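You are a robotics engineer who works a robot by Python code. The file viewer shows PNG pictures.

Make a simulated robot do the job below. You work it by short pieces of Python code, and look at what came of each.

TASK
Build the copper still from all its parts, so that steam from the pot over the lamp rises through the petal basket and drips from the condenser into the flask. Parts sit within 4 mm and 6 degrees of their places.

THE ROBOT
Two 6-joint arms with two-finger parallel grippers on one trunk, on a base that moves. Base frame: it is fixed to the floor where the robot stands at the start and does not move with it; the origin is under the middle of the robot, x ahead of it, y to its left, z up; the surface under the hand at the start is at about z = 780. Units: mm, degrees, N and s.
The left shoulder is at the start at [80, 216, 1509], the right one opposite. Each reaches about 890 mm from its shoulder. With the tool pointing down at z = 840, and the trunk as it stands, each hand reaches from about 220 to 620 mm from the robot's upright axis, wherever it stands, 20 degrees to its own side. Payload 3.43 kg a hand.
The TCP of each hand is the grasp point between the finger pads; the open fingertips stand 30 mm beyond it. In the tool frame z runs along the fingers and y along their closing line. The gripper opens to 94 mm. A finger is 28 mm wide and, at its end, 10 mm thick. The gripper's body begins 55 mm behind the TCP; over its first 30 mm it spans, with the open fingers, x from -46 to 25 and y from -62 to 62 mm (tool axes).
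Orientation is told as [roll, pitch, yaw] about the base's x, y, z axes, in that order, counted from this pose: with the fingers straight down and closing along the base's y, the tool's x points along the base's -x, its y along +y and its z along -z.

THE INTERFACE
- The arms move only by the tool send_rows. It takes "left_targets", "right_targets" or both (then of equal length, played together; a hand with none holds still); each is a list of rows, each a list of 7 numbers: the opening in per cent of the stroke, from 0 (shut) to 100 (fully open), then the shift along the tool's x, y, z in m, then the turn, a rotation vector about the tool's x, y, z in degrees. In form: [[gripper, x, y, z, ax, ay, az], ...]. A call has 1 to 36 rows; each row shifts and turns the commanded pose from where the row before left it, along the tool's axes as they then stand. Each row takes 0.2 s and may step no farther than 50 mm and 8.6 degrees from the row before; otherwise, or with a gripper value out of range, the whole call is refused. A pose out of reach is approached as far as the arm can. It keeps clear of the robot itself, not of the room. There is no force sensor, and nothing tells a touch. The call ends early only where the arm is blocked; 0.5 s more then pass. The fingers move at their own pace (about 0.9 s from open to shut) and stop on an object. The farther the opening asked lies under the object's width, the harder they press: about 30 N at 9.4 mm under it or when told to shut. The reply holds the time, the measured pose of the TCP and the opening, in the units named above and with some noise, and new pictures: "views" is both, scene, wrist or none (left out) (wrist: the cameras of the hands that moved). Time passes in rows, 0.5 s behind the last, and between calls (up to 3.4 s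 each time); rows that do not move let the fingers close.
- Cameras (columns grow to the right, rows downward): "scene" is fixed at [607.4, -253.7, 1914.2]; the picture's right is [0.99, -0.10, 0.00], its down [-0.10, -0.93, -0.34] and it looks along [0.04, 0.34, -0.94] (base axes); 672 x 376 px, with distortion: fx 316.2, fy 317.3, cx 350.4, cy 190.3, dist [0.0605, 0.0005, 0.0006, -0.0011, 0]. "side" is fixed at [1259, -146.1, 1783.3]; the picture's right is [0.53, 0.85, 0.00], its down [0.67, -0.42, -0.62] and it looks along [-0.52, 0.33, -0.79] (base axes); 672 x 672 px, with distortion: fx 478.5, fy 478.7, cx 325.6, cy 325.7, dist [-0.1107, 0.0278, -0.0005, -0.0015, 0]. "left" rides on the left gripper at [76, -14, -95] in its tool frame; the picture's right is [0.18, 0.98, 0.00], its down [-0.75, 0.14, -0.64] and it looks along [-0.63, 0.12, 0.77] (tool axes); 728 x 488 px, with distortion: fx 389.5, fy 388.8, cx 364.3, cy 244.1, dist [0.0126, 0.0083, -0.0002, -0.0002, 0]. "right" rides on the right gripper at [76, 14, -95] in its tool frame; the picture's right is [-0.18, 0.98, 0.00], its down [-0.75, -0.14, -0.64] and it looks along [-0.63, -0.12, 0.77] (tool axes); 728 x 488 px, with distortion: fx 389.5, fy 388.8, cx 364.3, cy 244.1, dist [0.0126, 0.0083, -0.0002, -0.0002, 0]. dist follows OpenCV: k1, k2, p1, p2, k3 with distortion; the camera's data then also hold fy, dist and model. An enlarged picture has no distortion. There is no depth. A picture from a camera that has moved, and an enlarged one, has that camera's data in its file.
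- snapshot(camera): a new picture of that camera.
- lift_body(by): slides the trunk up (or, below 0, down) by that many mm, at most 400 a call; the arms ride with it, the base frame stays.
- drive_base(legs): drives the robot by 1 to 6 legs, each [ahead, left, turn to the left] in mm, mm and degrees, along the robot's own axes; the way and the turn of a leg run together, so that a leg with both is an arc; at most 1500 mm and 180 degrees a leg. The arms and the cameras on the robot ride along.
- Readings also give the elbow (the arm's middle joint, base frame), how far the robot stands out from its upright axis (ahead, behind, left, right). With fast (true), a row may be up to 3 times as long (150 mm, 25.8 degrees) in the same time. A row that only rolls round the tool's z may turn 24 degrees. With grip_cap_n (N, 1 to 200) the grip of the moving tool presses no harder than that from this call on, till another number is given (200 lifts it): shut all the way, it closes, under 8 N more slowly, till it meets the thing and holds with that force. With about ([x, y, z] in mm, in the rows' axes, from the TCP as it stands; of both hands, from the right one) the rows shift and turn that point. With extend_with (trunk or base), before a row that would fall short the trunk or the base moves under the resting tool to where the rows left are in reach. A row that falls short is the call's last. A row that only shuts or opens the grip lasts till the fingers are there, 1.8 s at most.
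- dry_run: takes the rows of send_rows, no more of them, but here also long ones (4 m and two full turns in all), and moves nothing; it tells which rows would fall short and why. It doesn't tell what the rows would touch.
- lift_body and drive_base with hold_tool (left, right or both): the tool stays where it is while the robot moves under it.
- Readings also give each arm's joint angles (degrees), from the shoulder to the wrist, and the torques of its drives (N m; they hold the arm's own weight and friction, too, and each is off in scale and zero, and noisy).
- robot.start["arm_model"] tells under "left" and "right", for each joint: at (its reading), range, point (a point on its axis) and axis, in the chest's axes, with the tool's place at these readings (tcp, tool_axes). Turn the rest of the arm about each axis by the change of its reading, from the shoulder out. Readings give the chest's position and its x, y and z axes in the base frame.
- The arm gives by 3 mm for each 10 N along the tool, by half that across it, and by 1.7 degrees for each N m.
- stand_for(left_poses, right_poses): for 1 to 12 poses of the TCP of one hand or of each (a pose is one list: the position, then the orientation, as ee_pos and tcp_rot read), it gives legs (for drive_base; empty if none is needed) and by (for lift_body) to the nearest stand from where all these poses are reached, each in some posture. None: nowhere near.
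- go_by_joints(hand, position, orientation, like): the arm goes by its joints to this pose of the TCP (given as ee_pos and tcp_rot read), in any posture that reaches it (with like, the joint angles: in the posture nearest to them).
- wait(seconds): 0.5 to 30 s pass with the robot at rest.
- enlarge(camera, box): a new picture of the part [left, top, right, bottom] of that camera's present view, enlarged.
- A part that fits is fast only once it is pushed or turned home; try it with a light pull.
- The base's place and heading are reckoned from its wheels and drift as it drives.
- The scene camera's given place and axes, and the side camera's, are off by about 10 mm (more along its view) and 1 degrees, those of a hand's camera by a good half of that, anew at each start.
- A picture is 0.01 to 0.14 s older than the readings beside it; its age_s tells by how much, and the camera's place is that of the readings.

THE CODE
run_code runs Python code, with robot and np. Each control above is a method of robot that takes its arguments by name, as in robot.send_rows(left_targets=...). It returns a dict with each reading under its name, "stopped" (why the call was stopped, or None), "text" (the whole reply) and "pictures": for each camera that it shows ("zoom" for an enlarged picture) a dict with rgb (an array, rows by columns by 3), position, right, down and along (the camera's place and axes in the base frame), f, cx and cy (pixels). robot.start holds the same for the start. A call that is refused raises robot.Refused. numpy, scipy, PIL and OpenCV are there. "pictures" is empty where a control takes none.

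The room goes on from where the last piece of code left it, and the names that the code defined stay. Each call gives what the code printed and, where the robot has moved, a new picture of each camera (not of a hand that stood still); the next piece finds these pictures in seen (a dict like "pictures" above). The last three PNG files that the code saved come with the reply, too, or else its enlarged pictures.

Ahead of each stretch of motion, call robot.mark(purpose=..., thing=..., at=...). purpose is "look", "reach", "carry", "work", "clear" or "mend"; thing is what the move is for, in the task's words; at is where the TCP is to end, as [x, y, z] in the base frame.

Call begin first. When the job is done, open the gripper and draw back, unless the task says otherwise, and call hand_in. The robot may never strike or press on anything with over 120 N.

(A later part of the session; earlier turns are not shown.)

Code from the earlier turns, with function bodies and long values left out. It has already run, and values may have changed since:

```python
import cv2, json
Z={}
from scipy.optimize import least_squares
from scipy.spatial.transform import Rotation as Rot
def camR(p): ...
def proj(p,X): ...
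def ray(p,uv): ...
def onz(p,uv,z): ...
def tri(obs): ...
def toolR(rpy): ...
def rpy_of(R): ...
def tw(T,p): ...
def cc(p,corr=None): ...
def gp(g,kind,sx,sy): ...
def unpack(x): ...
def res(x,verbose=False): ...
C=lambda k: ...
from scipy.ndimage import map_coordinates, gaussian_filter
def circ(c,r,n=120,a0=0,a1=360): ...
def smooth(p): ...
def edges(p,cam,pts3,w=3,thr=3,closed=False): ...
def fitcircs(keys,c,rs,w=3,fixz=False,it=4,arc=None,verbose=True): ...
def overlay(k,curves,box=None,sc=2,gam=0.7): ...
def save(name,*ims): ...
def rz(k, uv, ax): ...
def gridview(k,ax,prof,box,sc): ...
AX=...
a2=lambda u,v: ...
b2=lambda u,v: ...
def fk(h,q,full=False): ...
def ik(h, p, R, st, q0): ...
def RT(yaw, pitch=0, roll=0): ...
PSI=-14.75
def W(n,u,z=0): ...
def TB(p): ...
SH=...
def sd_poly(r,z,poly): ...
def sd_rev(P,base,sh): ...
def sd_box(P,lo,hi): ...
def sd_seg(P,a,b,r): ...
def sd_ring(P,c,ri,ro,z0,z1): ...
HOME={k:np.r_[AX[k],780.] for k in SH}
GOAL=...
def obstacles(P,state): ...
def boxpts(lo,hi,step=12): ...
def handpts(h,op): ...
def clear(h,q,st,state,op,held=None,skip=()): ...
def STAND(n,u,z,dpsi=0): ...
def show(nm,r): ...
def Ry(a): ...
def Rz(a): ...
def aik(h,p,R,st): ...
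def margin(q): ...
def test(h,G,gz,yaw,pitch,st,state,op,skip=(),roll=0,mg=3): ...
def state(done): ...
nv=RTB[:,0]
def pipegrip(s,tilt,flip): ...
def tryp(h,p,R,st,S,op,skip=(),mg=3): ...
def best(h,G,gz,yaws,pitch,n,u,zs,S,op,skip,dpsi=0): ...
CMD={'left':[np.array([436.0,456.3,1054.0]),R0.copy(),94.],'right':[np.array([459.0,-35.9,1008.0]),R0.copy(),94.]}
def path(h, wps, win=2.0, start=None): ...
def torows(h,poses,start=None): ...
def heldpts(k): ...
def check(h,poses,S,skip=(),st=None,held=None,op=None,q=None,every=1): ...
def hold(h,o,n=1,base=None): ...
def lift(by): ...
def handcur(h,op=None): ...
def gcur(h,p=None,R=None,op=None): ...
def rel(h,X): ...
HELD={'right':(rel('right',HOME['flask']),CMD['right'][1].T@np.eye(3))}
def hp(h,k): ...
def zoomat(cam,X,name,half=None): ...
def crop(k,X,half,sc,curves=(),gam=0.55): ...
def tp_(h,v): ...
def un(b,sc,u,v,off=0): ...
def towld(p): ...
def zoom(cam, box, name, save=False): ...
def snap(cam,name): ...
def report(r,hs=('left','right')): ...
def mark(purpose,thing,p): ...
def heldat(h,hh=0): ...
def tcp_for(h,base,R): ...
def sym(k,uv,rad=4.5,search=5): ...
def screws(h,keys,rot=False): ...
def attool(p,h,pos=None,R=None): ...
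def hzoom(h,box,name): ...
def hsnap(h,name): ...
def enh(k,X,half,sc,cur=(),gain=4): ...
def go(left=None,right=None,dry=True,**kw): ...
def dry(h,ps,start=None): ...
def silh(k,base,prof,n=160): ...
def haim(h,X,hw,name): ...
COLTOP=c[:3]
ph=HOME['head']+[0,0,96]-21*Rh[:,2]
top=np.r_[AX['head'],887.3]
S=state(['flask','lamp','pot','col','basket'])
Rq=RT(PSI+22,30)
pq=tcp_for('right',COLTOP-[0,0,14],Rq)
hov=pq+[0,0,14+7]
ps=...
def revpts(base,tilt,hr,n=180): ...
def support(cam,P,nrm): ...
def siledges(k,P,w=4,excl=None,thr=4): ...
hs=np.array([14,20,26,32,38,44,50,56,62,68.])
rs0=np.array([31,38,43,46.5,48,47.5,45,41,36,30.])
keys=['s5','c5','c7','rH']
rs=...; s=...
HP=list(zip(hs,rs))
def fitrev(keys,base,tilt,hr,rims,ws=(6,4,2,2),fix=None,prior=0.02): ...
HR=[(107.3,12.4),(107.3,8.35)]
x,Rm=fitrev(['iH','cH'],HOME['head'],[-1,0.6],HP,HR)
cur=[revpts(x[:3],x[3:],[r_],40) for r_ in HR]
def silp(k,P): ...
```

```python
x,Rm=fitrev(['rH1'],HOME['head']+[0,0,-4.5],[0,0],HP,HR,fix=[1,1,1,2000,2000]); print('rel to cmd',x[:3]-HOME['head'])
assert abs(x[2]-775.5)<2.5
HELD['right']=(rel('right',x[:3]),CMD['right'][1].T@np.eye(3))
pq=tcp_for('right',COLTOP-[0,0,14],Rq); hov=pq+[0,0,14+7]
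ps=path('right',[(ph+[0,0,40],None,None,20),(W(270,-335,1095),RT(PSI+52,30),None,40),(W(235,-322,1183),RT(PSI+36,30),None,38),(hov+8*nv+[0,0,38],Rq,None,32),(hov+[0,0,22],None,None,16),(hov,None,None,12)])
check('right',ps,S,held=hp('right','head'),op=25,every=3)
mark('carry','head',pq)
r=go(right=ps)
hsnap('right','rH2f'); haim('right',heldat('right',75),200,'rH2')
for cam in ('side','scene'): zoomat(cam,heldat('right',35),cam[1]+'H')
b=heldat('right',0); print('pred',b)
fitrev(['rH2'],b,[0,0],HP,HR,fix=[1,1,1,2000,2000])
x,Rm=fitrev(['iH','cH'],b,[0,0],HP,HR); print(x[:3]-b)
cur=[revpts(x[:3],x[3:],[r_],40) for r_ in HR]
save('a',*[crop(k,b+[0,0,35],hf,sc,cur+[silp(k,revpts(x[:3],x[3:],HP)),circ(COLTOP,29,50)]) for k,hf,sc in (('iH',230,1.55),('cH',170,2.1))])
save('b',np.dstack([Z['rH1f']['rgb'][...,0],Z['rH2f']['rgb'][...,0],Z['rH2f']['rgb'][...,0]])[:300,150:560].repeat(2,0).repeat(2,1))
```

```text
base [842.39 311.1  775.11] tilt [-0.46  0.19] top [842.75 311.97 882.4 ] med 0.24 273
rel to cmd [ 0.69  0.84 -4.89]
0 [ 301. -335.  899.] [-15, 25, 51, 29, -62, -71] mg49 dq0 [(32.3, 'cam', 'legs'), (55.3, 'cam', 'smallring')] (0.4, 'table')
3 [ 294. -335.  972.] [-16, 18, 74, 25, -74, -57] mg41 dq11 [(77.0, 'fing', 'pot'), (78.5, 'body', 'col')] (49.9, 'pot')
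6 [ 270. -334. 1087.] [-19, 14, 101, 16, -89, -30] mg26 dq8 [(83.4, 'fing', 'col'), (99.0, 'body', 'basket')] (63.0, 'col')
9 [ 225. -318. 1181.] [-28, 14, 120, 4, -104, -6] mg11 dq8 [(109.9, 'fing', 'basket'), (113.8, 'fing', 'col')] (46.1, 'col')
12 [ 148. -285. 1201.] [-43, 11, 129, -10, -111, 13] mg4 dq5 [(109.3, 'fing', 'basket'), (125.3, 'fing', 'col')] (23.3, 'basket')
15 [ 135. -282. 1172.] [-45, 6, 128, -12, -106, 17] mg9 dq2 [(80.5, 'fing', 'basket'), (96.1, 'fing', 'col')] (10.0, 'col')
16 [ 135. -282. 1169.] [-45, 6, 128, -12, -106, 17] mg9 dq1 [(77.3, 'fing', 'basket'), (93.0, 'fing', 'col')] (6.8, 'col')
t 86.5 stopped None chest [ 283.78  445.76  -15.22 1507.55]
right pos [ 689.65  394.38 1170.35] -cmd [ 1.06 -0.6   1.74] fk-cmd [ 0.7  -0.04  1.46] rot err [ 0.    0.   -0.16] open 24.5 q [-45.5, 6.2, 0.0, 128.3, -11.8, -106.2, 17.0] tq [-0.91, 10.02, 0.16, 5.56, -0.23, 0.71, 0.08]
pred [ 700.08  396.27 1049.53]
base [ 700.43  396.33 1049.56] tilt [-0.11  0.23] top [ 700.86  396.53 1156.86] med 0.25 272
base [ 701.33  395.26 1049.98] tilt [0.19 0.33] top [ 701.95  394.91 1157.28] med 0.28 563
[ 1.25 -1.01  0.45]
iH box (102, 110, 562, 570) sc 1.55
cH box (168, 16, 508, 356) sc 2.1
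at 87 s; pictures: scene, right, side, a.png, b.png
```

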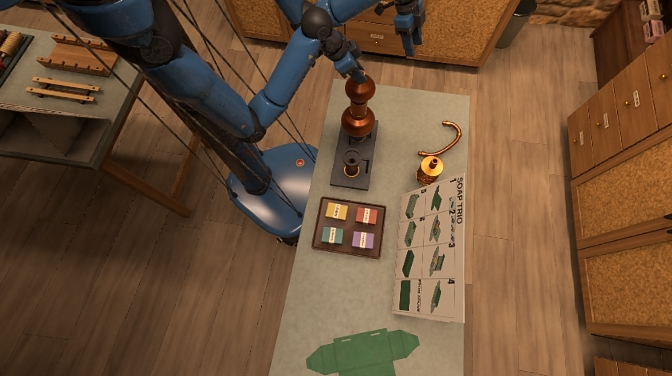

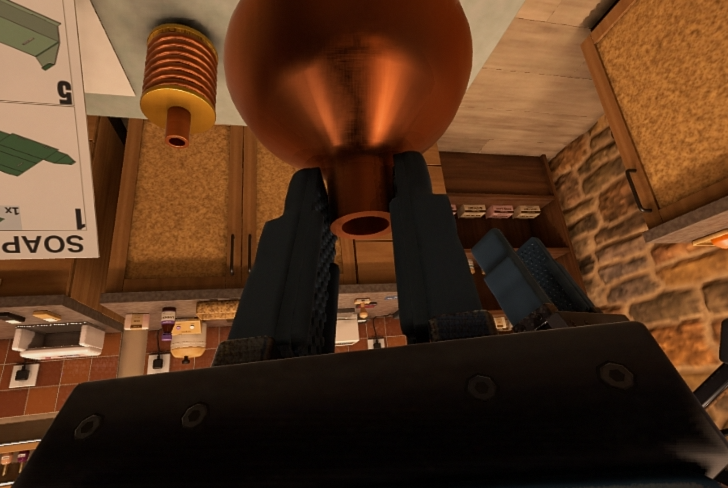

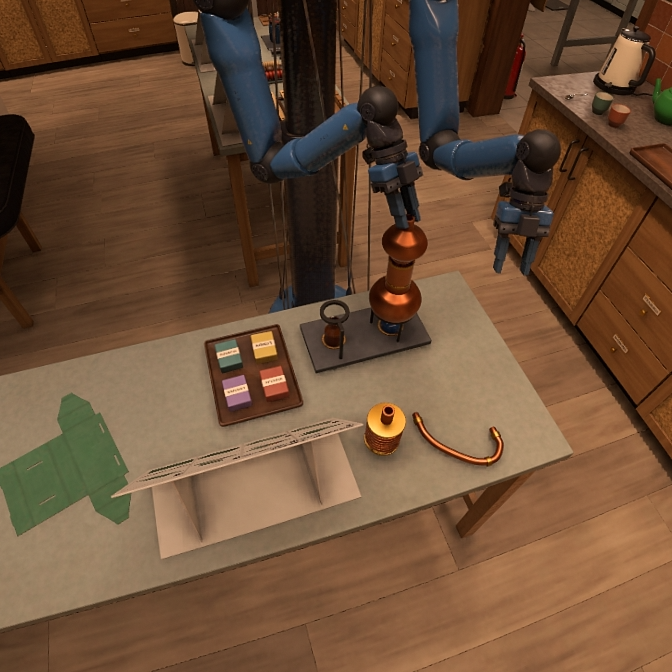

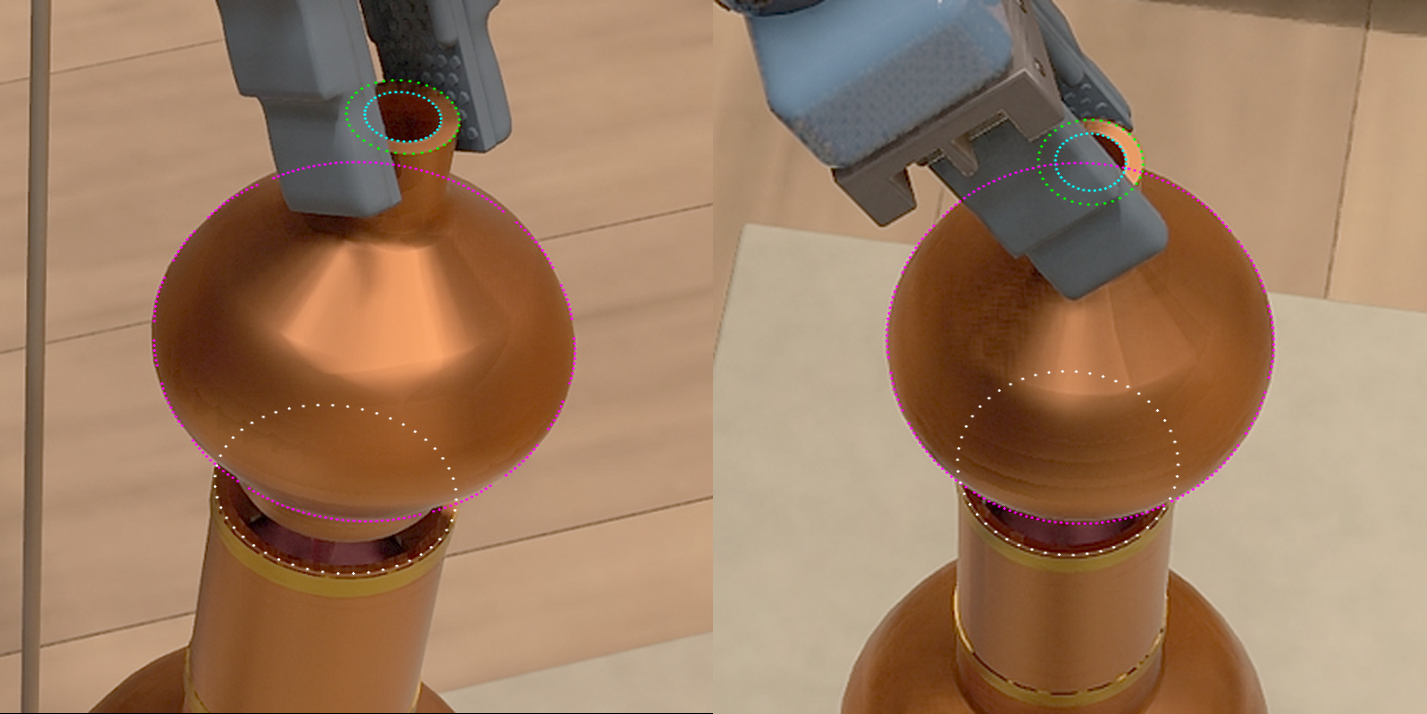

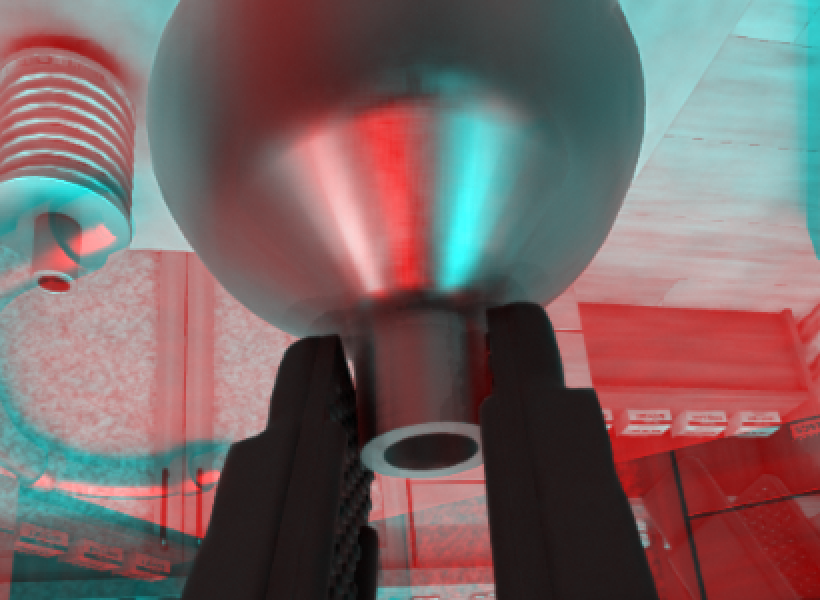

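```python
CMD['right'][0]=CMD['right'][0]+[1.45,-1.05,0.45]
mark('carry','head',pq)
r=go(right=path('right',[(pq+[0,0,18],None,None,4),(pq+[0,0,10],None,None,4),(pq+[0,0,-1.5],None,None,4.5)],win=1))
for cam in ('side','scene'): zoomat(cam,heldat('right',35),cam[1]+'H')
b=heldat('right',0); print('pred',b)
x,Rm=fitrev(['iH','cH'],b+[0,0,1],[0,0],HP,HR); print(x[:3]-b)
cur=[revpts(x[:3],x[3:],[r_],40) for r_ in HR]
save('a',*[crop(k,b+[0,0,35],hf,sc,cur+[silp(k,revpts(x[:3],x[3:],HP)),circ(COLTOP,29,50)]) for k,hf,sc in (('iH',230,1.55),('cH',170,2.1))])
```

```text
t 88.2 stopped None chest [ 283.48  445.65  -15.22 1507.65]
right pos [ 688.34  396.27 1149.25] -cmd [-0.24  1.29  3.14] fk-cmd [-0.66  1.37  2.69] rot err [ 0.03 -0.2  -0.06] open 24.8 q [-45.9, 3.9, 0.0, 126.4, -11.9, -102.0, 18.2] tq [-0.69, 7.2, -0.09, 4.37, 0.02, 0.24, 0.04]
pred [ 700.08  396.27 1027.03]
base [ 700.34  396.69 1029.01] tilt [0.18 0.14] top [ 700.59  396.36 1136.31] med 0.27 567
[0.26 0.42 1.99]
iH box (101, 108, 561, 568) sc 1.55
cH box (167, 16, 507, 356) sc 2.1
at 88 s; pictures: scene, right, side, a.png
```

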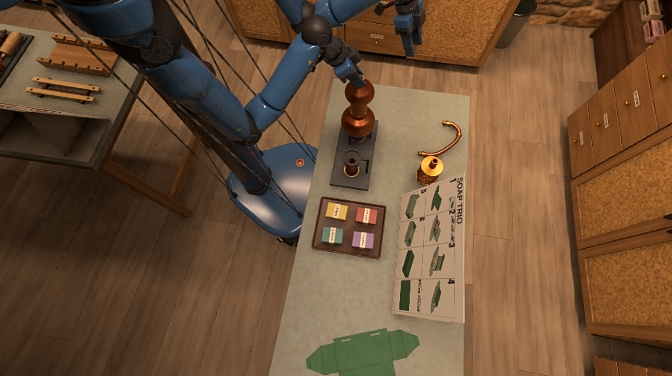

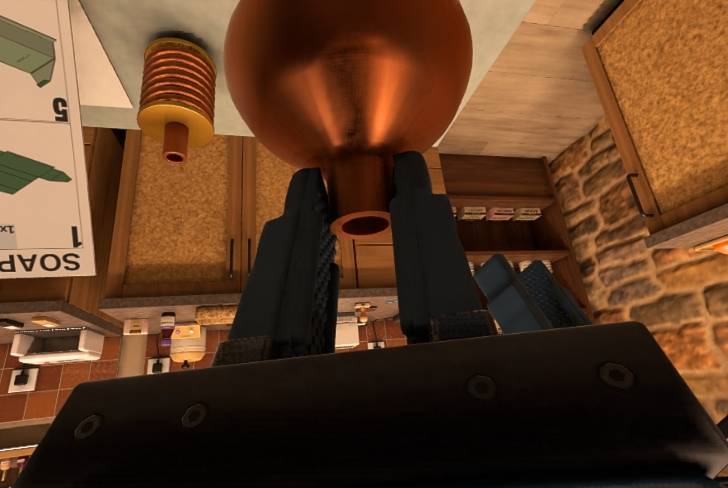

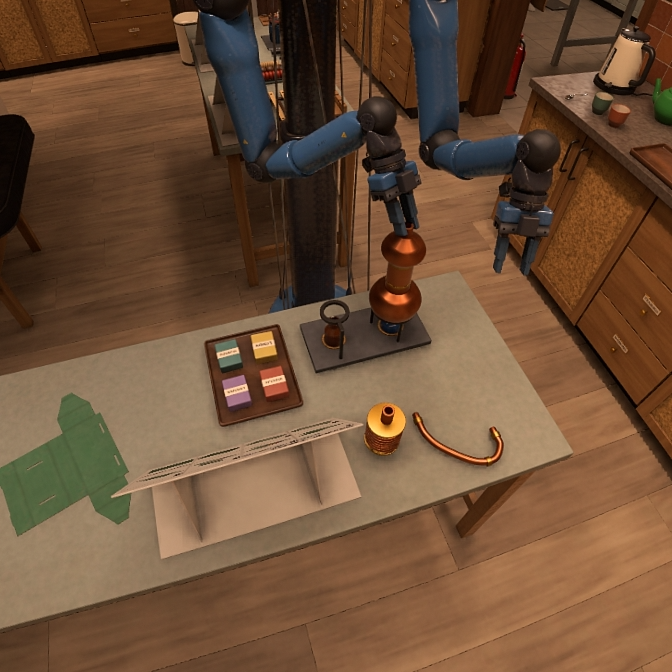

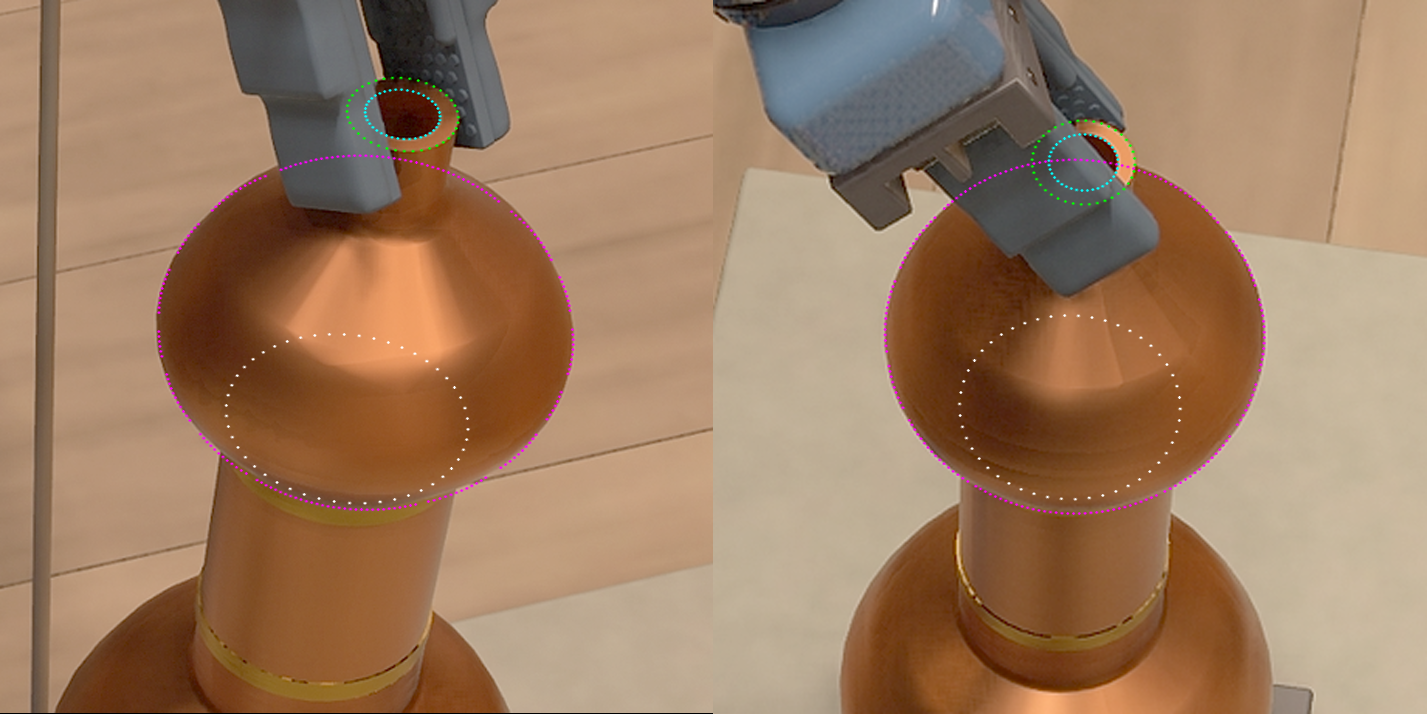

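```python
GOAL['head']=x[:3].copy(); SH['head']=[(0,24.5),(14,24.5),(14.1,30.5),(26,42.6),(42,48.5),(56,44),(68,31),(87,14),(107.3,12.5)]
S=state(['flask','lamp','pot','col','basket','head'])
Rc=RT(PSI,33); pcn=HOME['cond']+[0,0,135]-22*Rc[:,2]; pre=pcn-42*Rc[:,2]
o=[[pq+[0,0,0.5],CMD['right'][1],52]]
ps=path('right',[(pq-42*Rq[:,2]+[0,0,3],None,56,22),(W(190,-385,1185),RT(PSI+10,33),54,38),(W(335,-409,1060),Rc,50,40),(pre,Rc,48,28)],start=o[-1])
q=check('right',ps,S,every=1); check('right',path('right',[(pcn,None,44,15)],start=ps[-1]),S,q=q,every=2); dry('right',o+ps)
```

```text
0 [ 132. -283. 1153.] [-46, 4, 127, -12, -103, 18] mg12 dq1 [(12.7, 'fing', 'head'), (65.0, 'fing', 'basket')] 
1 [ 125. -286. 1167.] [-46, 4, 130, -12, -106, 17] mg9 dq3 [(16.0, 'fing', 'head'), (79.9, 'fing', 'basket')] 
2 [ 124. -296. 1182.] [-45, 5, 133, -12, -109, 17] mg6 dq3 [(20.2, 'fing', 'head'), (92.5, 'fing', 'basket')] 
3 [ 138. -319. 1186.] [-41, 5, 134, -12, -109, 16] mg6 dq4 [(17.6, 'fing', 'head'), (95.1, 'fing', 'basket')] 
4 [ 162. -349. 1186.] [-36, 4, 133, -11, -107, 14] mg8 dq6 [(29.3, 'fing', 'head'), (98.3, 'fing', 'basket')] 
5 [ 186. -375. 1181.] [-31, 5, 132, -11, -105, 13] mg10 dq5 [(57.3, 'fing', 'head'), (109.3, 'fing', 'basket')] 
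6 [ 214. -389. 1164.] [-27, 5, 127, -10, -100, 14] mg15 dq5 [(73.2, 'fing', 'head'), (113.8, 'fing', 'col')] 
7 [ 244. -394. 1138.] [-25, 7, 120, -10, -95, 14] mg20 dq7 [(78.1, 'body', 'head'), (116.9, 'fing', 'col')] 
8 [ 274. -399. 1113.] [-23, 9, 112, -10, -89, 15] mg26 dq8 [(73.2, 'cam', 'head'), (114.8, 'cam', 'col')] 
9 [ 304. -404. 1087.] [-21, 11, 103, -10, -83, 17] mg32 dq8 [(61.4, 'cam', 'head'), (99.9, 'cam', 'col')] 
10 [ 331. -408. 1061.] [-20, 14, 95, -10, -78, 18] mg37 dq8 [(58.5, 'cam', 'head'), (89.0, 'cam', 'col')] 
11 [ 350. -409. 1038.] [-19, 16, 87, -10, -72, 19] mg43 dq8 [(63.9, 'cam', 'head'), (87.1, 'cam', 'col')] 
12 [ 366. -409. 1015.] [-18, 18, 80, -10, -67, 19] mg48 dq7 [(75.5, 'fing', 'cond'), (77.3, 'cam', 'head')] 
13 [ 382. -409.  992.] [-18, 21, 72, -11, -62, 20] mg53 dq8 [(48.7, 'fing', 'cond'), (63.1, 'fing', 'sheet')] 
14 [ 394. -409.  975.] [-17, 24, 65, -11, -57, 20] mg58 dq7 [(29.9, 'fing', 'cond'), (54.1, 'fing', 'sheet')] 
15 [ 398. -409.  969.] [-17, 25, 62, -11, -56, 20] mg59 dq3 [(23.7, 'fing', 'cond'), (52.1, 'fing', 'sheet')] 
0 [ 400. -409.  966.] [-17, 25, 61, -11, -55, 20] mg59 dq1 [(20.6, 'fing', 'cond'), (51.6, 'fing', 'sheet')] 
2 [ 414. -409.  945.] [-17, 29, 51, -12, -49, 21] mg49 dq6 [(10.4, 'fing', 'cond'), (45.5, 'fing', 'sheet')] 
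4 [ 421. -409.  933.] [-16, 32, 44, -12, -44, 22] mg42 dq2 [(9.5, 'fing', 'cond'), (45.7, 'fing', 'sheet')] 
every row is in reach
at 88 s; pictures: scene, side
```

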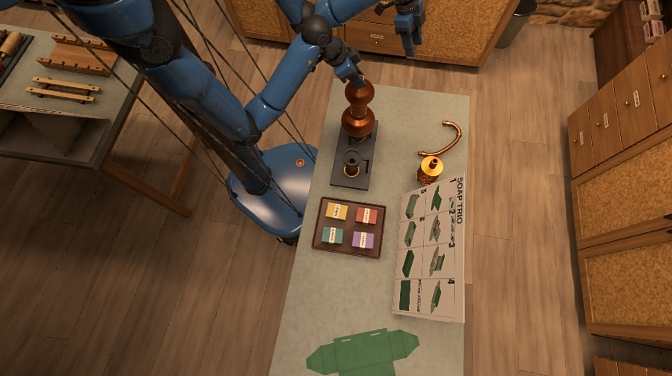

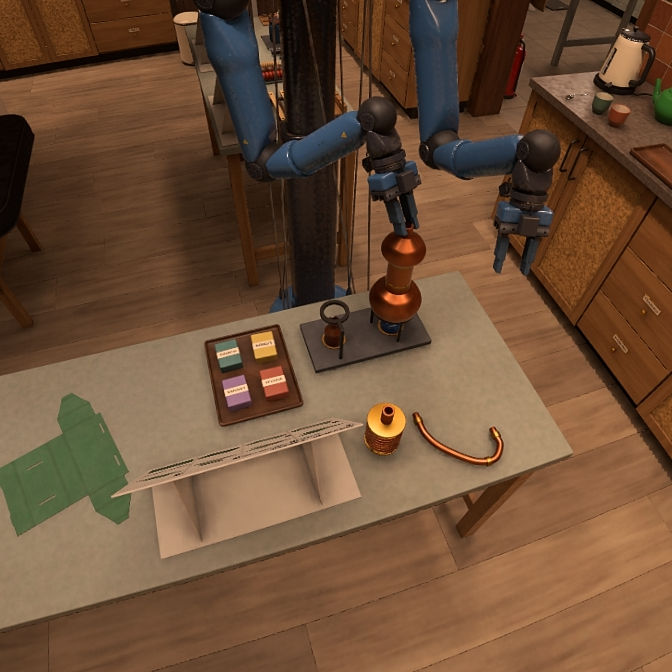

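```python
mark('clear','head',pq-42*Rq[:,2])
o=[[pq+[0,0,0.3],CMD['right'][1],0],[pq+[0,0,0.3],CMD['right'][1],54]]
r=go(right=o)
mark('reach','condenser',pcn)
ps=path('right',[(pq-45*Rq[:,2]+[0,0,3],None,56,22),(W(190,-385,1187),RT(PSI+10,33),54,38),(W(335,-409,1060),Rc,50,40),(pre,Rc,48,28)])
r=go(right=ps)
haim('right',HOME['cond']+[0,0,120],190,'rK')
top=np.r_[AX['cond'],928.3]
x=fitcircs(['rK'],top,[12.3,8.6],w=9,fixz=True); print('seen-true',x[:2]-AX['cond'])
y=fitcircs(['rK'],np.r_[AX['cond'],888.2],[39.2],w=6,fixz=True); print('disc seen-true',y[:2]-AX['cond'])
zoomat('side',tp_('right',[0,0,20]),'iK')
cur=[circ(top,12.3,40),circ(top,8.5,30),circ(top-[0,0,40.1],39.2,70)]
save('a',crop('iK',tp_('right',[0,0,20]),300,1.2,cur+[gcur('right')]),overlay('rK',cur,None,1))
for cam in ('side','scene'): zoomat(cam,GOAL['head']+[0,0,50],cam[1]+'H')
xh,Rm=fitrev(['iH','cH'],GOAL['head'],[0,0],HP,HR)
cur=[revpts(xh[:3],xh[3:],[r_],40) for r_ in HR]
save('b',*[crop(k,GOAL['head']+[0,0,45],hf,sc,cur+[silp(k,revpts(xh[:3],xh[3:],HP))]) for k,hf,sc in (('iH',230,1.55),('cH',170,2.1))])
```

```text
t 89.4 stopped None chest [ 283.48  445.65  -15.22 1507.55]
right pos [ 687.93  396.87 1148.95] -cmd [-0.65  1.89  1.04] fk-cmd [-1.16  1.57  1.89] rot err [ 0.04 -0.3  -0.16] open 53.5 q [-46.0, 3.9, 0.0, 126.6, -12.0, -102.1, 18.2] tq [-0.76, 9.4, -0.17, 5.04, -0.17, 0.52, 0.02]
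t 93.3 stopped None chest [ 283.38  445.65  -15.22 1507.55]
right pos [909.5  203.77 968.95] -cmd [-1.72 -0.88  0.27] fk-cmd [-1.78  1.1   1.14] rot err [ 0.08 -0.02 -0.31] open 48.5 q [-17.3, 24.2, 0.0, 63.3, -11.1, -56.1, 20.8] tq [-0.7, 15.77, 0.34, 5.75, -0.13, 0.57, -0.02]
[947.04 193.67 928.3   10.8   10.1 ] n 160 med 0.81
seen-true [ 2.12 -2.1 ]
[945.07 195.96 888.2   40.86] n 56 med 0.77
disc seen-true [0.15 0.19]
iK box (29, 29, 629, 629) sc 1.2
base [ 699.85  396.81 1028.93] tilt [0.18 0.19] top [ 700.2   396.47 1136.22] med 0.25 762
iH box (100, 120, 560, 580) sc 1.55
cH box (168, 22, 508, 362) sc 2.1
at 93 s; pictures: scene, right, side, a.png, b.png
```

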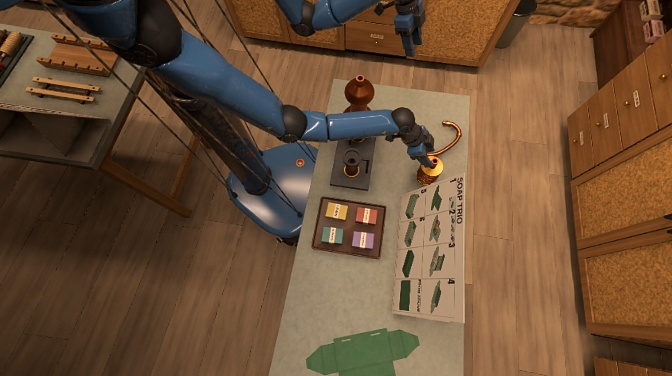

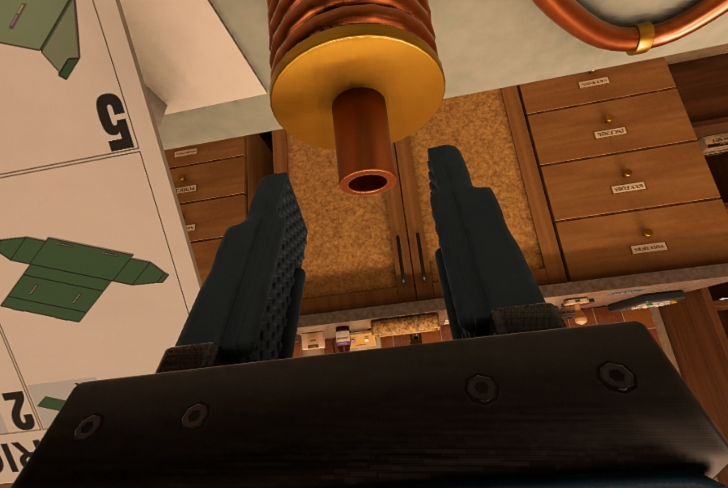

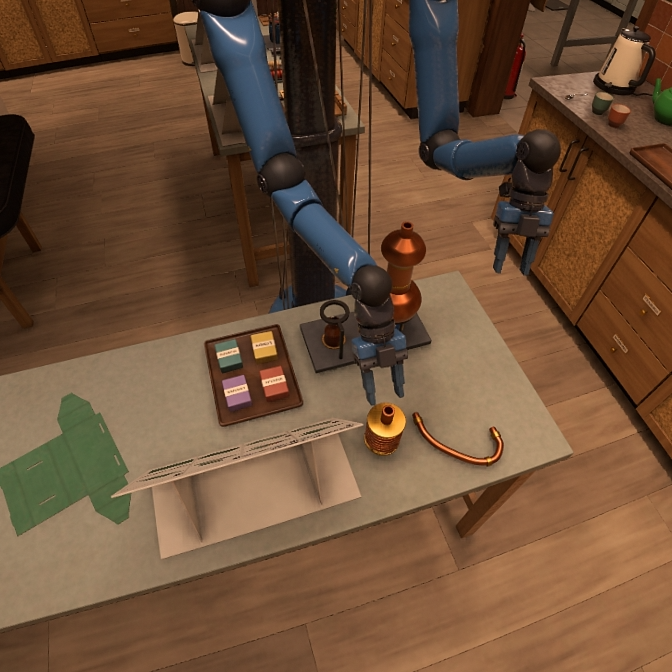

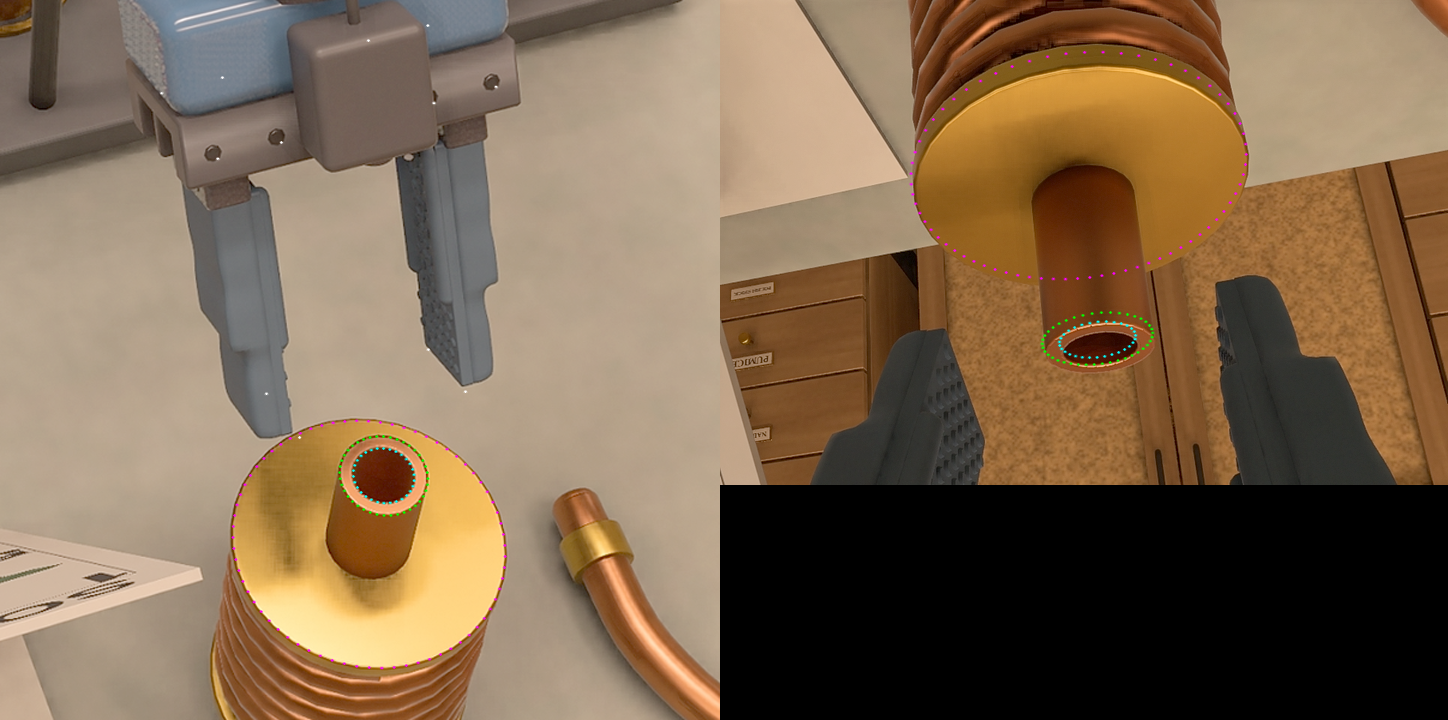

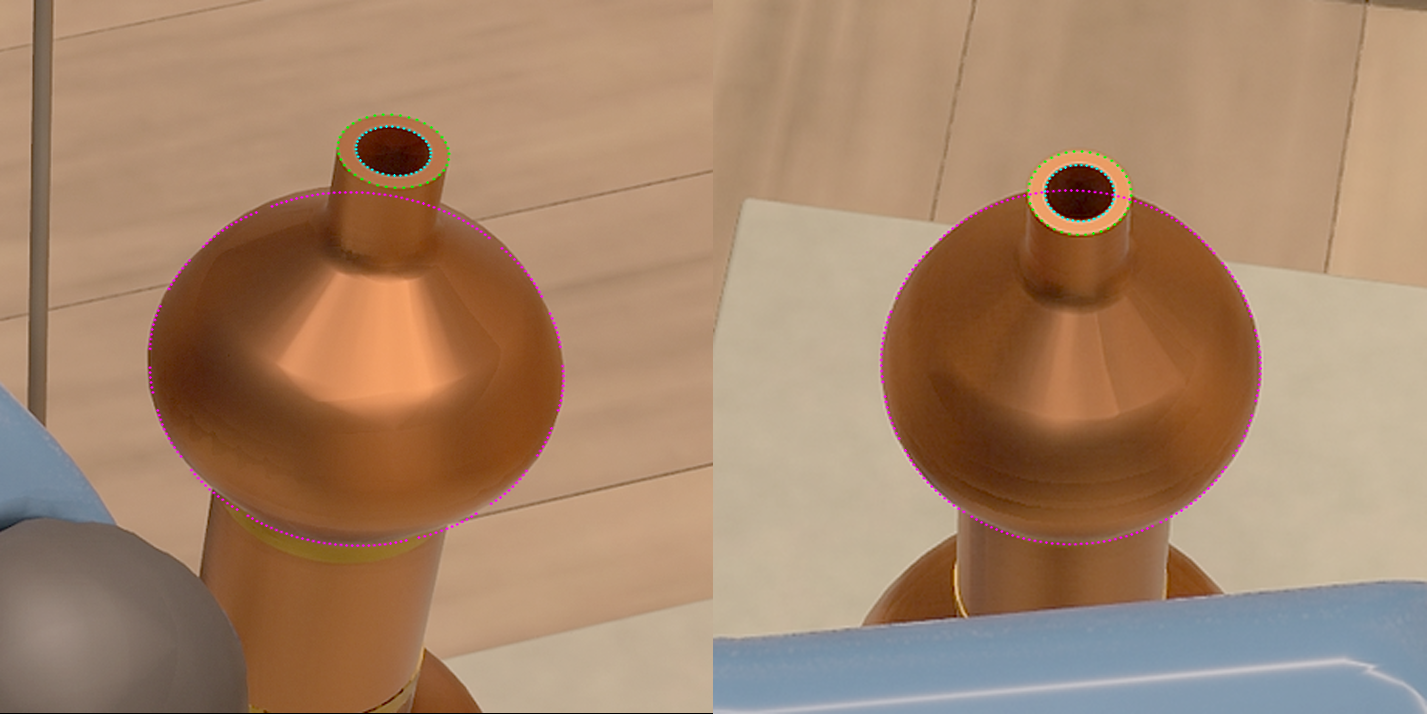

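```python
HEADTOP=xh[:3]+Rm@[0,0,107.3]; GOAL['head']=xh[:3].copy()
KR=[(148.3,12.2),(148.3,8.55),(108.2,39.2)]
x,Rm=fitrev(['rK'],HOME['cond']+[2.6,-0.7,0],[0,0],None,KR,ws=(3,2,2),fix=[1,1,1,1e4,1e4]); d=x[:3]-HOME['cond']; print(d)
assert np.linalg.norm(d)<4
CMD['right'][0]=CMD['right'][0]-d
mark('reach','condenser',pcn)
ps=path('right',[(pcn,None,44,15)])
r=go(right=ps+[ps[-1]]+hold('right',0,1,ps[-1]))
hsnap('right','rK1f'); haim('right',HOME['cond']+[0,0,120],190,'rK1')
zoomat('side',HOME['cond']+[0,0,110],'iK')
x,Rm=fitrev(['rK1'],HOME['cond'],[0,0],None,KR,ws=(4,3,2),fix=[1,1,1,1e4,1e4]); print(x[:3]-HOME['cond'])
cur=[circ(top,12.3,40),circ(top,8.5,30),circ(top-[0,0,40.1],39.2,70)]
save('a',crop('iK',HOME['cond']+[0,0,110],240,1.5,cur),overlay('rK1',cur,None,1))
HELD['right']=(rel('right',HOME['cond']),CMD['right'][1].T@np.eye(3))
S=state(['flask','lamp','pot','col','basket','head']); S.pop('cond')
GOAL['cond']=np.r_[AX['small'],HEADTOP[2]-87.5-148.3]; print(GOAL['cond'])
pq=tcp_for('right',GOAL['cond'],Rc); hov=pq+[0,0,14.3+7]
ps=path('right',[(pcn+[0,0,32]-3*nv,None,None,18),(W(320,-418,1075),None,None,34),(hov+45*nv+[0,0,24],None,None,34),(hov+[0,0,14],None,None,20),(hov,None,None,10)])
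check('right',ps,S,held=hp('right','cond'),op=25,every=2); dry('right',ps)
```

```text
base [947.74 195.21 780.8 ] tilt [-0.  0.] top [947.74 195.21 929.1 ] med 0.49 331
[ 2.81 -0.56  0.8 ]
t 95.6 stopped None chest [ 283.69  445.46  -15.22 1507.55]
right pos [936.62 198.9  936.15] -cmd [3.28 0.08 2.7 ] fk-cmd [2.22 0.01 2.47] rot err [-0.05 -0.19 -0.36] open 24.6 q [-16.5, 32.2, 0.0, 43.7, -12.7, -44.5, 22.9] tq [-0.97, 17.45, 0.5, 4.63, 0.0, 0.48, 0.08]
base [943.71 195.96 779.5 ] tilt [-0.  0.] top [943.71 195.96 927.8 ] med 0.67 302
[-1.22  0.18 -0.5 ]
iK box (89, 92, 569, 572) sc 1.5
[661.65 247.5  900.42]
0 [ 421. -409.  938.] [-16, 31, 46, -12, -46, 22] mg44 dq2 [(55.2, 'fing', 'sheet'), (85.0, 'cam', 'legs')] (4.8, 'table')
2 [ 410. -410.  972.] [-17, 27, 60, -11, -55, 20] mg58 dq9 [(59.6, 'fing', 'sheet'), (102.9, 'cam', 'legs')] (38.8, 'table')
4 [ 368. -414. 1022.] [-18, 18, 81, -10, -68, 18] mg47 dq10 [(79.9, 'cam', 'head'), (87.8, 'fing', 'sheet')] (43.2, 'sheet')
6 [ 320. -418. 1068.] [-19, 12, 99, -10, -79, 18] mg36 dq8 [(65.4, 'cam', 'head'), (96.9, 'cam', 'col')] (75.9, 'sheet')
8 [ 256. -424. 1086.] [-21, 4, 113, -11, -85, 19] mg30 dq7 [(73.1, 'cam', 'head'), (106.7, 'cam', 'col')] (40.7, 'legs')
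10 [ 191. -430. 1096.] [-25, -5, 125, -13, -89, 21] mg22 dq5 [(71.8, 'body', 'head'), (107.2, 'fing', 'col')] (28.0, 'smallring')
12 [ 147. -431. 1092.] [-29, -12, 130, -15, -89, 24] mg17 dq3 [(76.6, 'fing', 'head'), (101.5, 'fing', 'col')] (23.5, 'smallring')
14 [ 134. -431. 1078.] [-30, -15, 130, -16, -86, 26] mg17 dq1 [(76.3, 'fing', 'head'), (98.9, 'fing', 'col')] (9.9, 'smallring')
15 [ 134. -431. 1075.] [-30, -15, 130, -16, -85, 27] mg17 dq1 [(75.5, 'body', 'head'), (98.4, 'fing', 'col')] (7.2, 'smallring')
every row is in reach
at 96 s; pictures: scene, right, side, a.png
```

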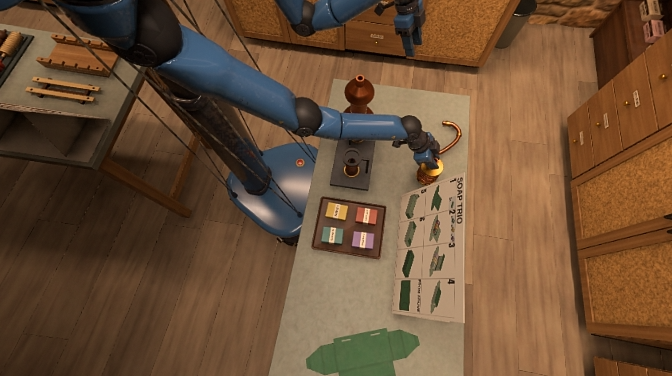

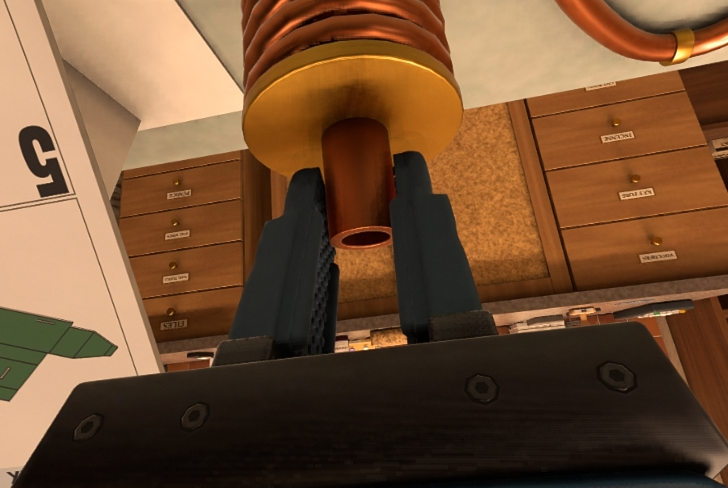

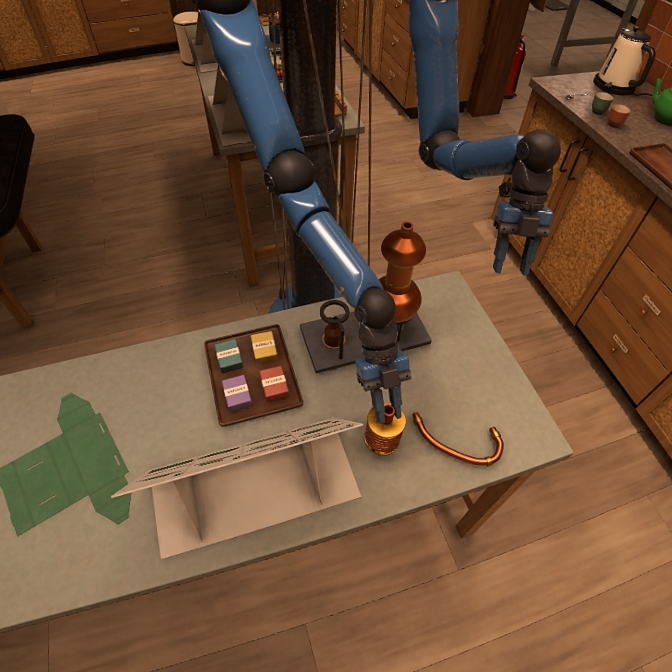

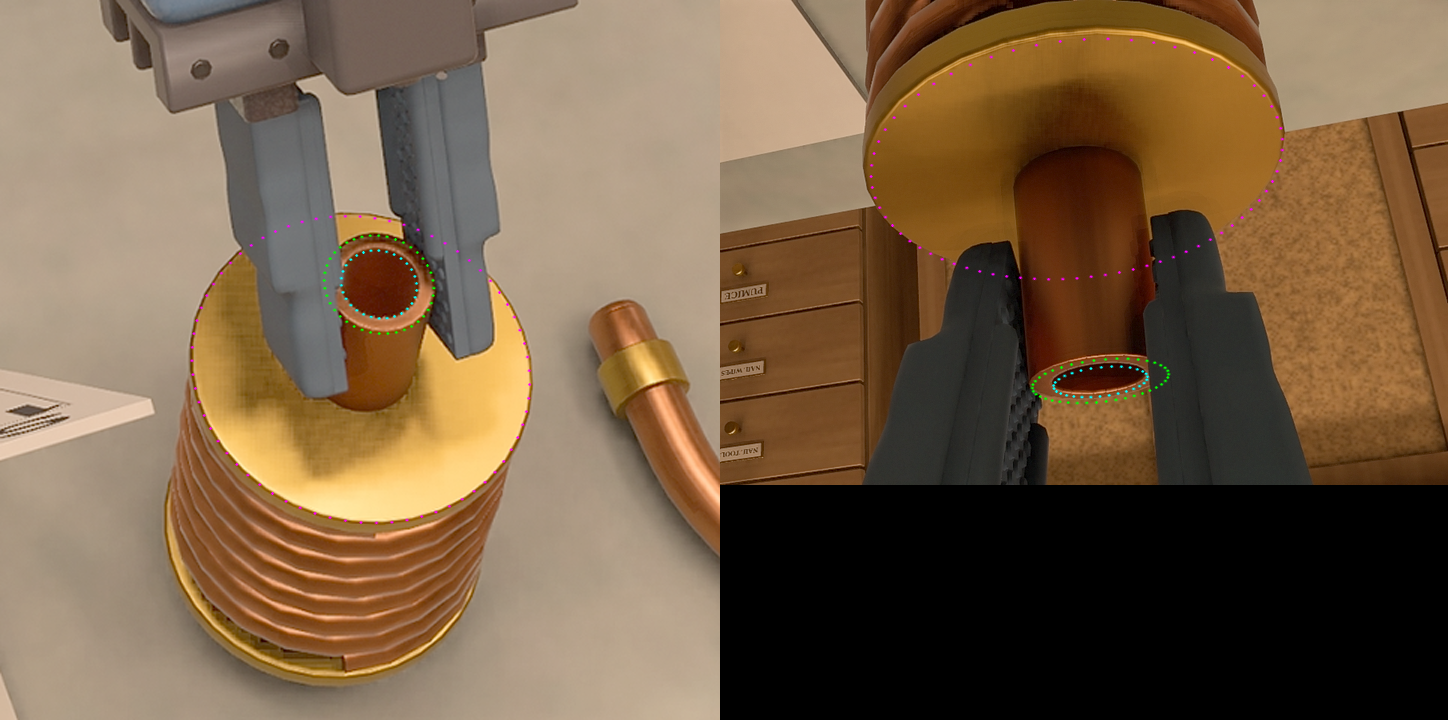

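```python
HELD['right']=(rel('right',HOME['cond']+[-1.0,0.15,-0.5]),CMD['right'][1].T@np.eye(3))
pq=tcp_for('right',GOAL['cond'],Rc); hov=pq+[0,0,14.3+7]
ps=path('right',[(pcn+[0,0,32]-3*nv,None,None,18),(W(320,-418,1075),None,None,34),(hov+45*nv+[0,0,24],None,None,34),(hov+[0,0,14],None,None,20),(hov,None,None,10)])
mark('carry','condenser',pq)
r=go(right=ps)
hsnap('right','rK2f')
for cam in ('side','scene'): zoomat(cam,heldat('right',60),cam[1]+'K')
b=heldat('right',0); print('pred',b)
KR2=KR+[(19,39.2)]
print('rest'); x0,_=fitrev(['s5','c7'],HOME['cond'],[0,0],None,KR2,ws=(3,2,2))
x,Rm=fitrev(['iK','cK'],b,[0,0],None,KR2,ws=(4,3,2,2)); print(x[:3]-b)
cur=[revpts(x[:3],x[3:],[r_],50) for r_ in KR2+[(0,24)]]+[circ([*AX['small'],914.6],25.8,50)]
save('a',*[crop(k,b+[0,0,60],hf,sc,cur) for k,hf,sc in (('iK',240,1.5),('cK',180,2))])
save('b',np.dstack([Z['rK1f']['rgb'][...,0],Z['rK2f']['rgb'][...,0],Z['rK2f']['rgb'][...,0]])[:300,150:560].repeat(2,0).repeat(2,1))
```

```text
t 99.3 stopped None chest [ 283.99  445.46  -15.22 1507.55]
right pos [ 652.55  251.89 1075.45] -cmd [ 1.49  1.49 -0.23] fk-cmd [1.2  0.93 1.16] rot err [ 0.14 -0.14 -0.26] open 24.6 q [-30.1, -14.5, 0.0, 129.6, -15.8, -85.8, 27.0] tq [0.01, 5.42, -0.24, 6.81, -0.47, 1.33, 0.0]
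pred [661.65 247.5  921.72]
rest
base [944.29 196.29 780.26] tilt [0.21 0.25] top [944.94 195.74 928.55] med 0.5 887
base [661.75 248.73 922.62] tilt [0.45 0.49] top [ 663.01  247.58 1070.91] med 0.49 744
[0.1  1.23 0.89]
iK box (95, 95, 575, 575) sc 1.5
cK box (155, 8, 515, 368) sc 2
at 99 s; pictures: scene, right, side, a.png, b.png
```

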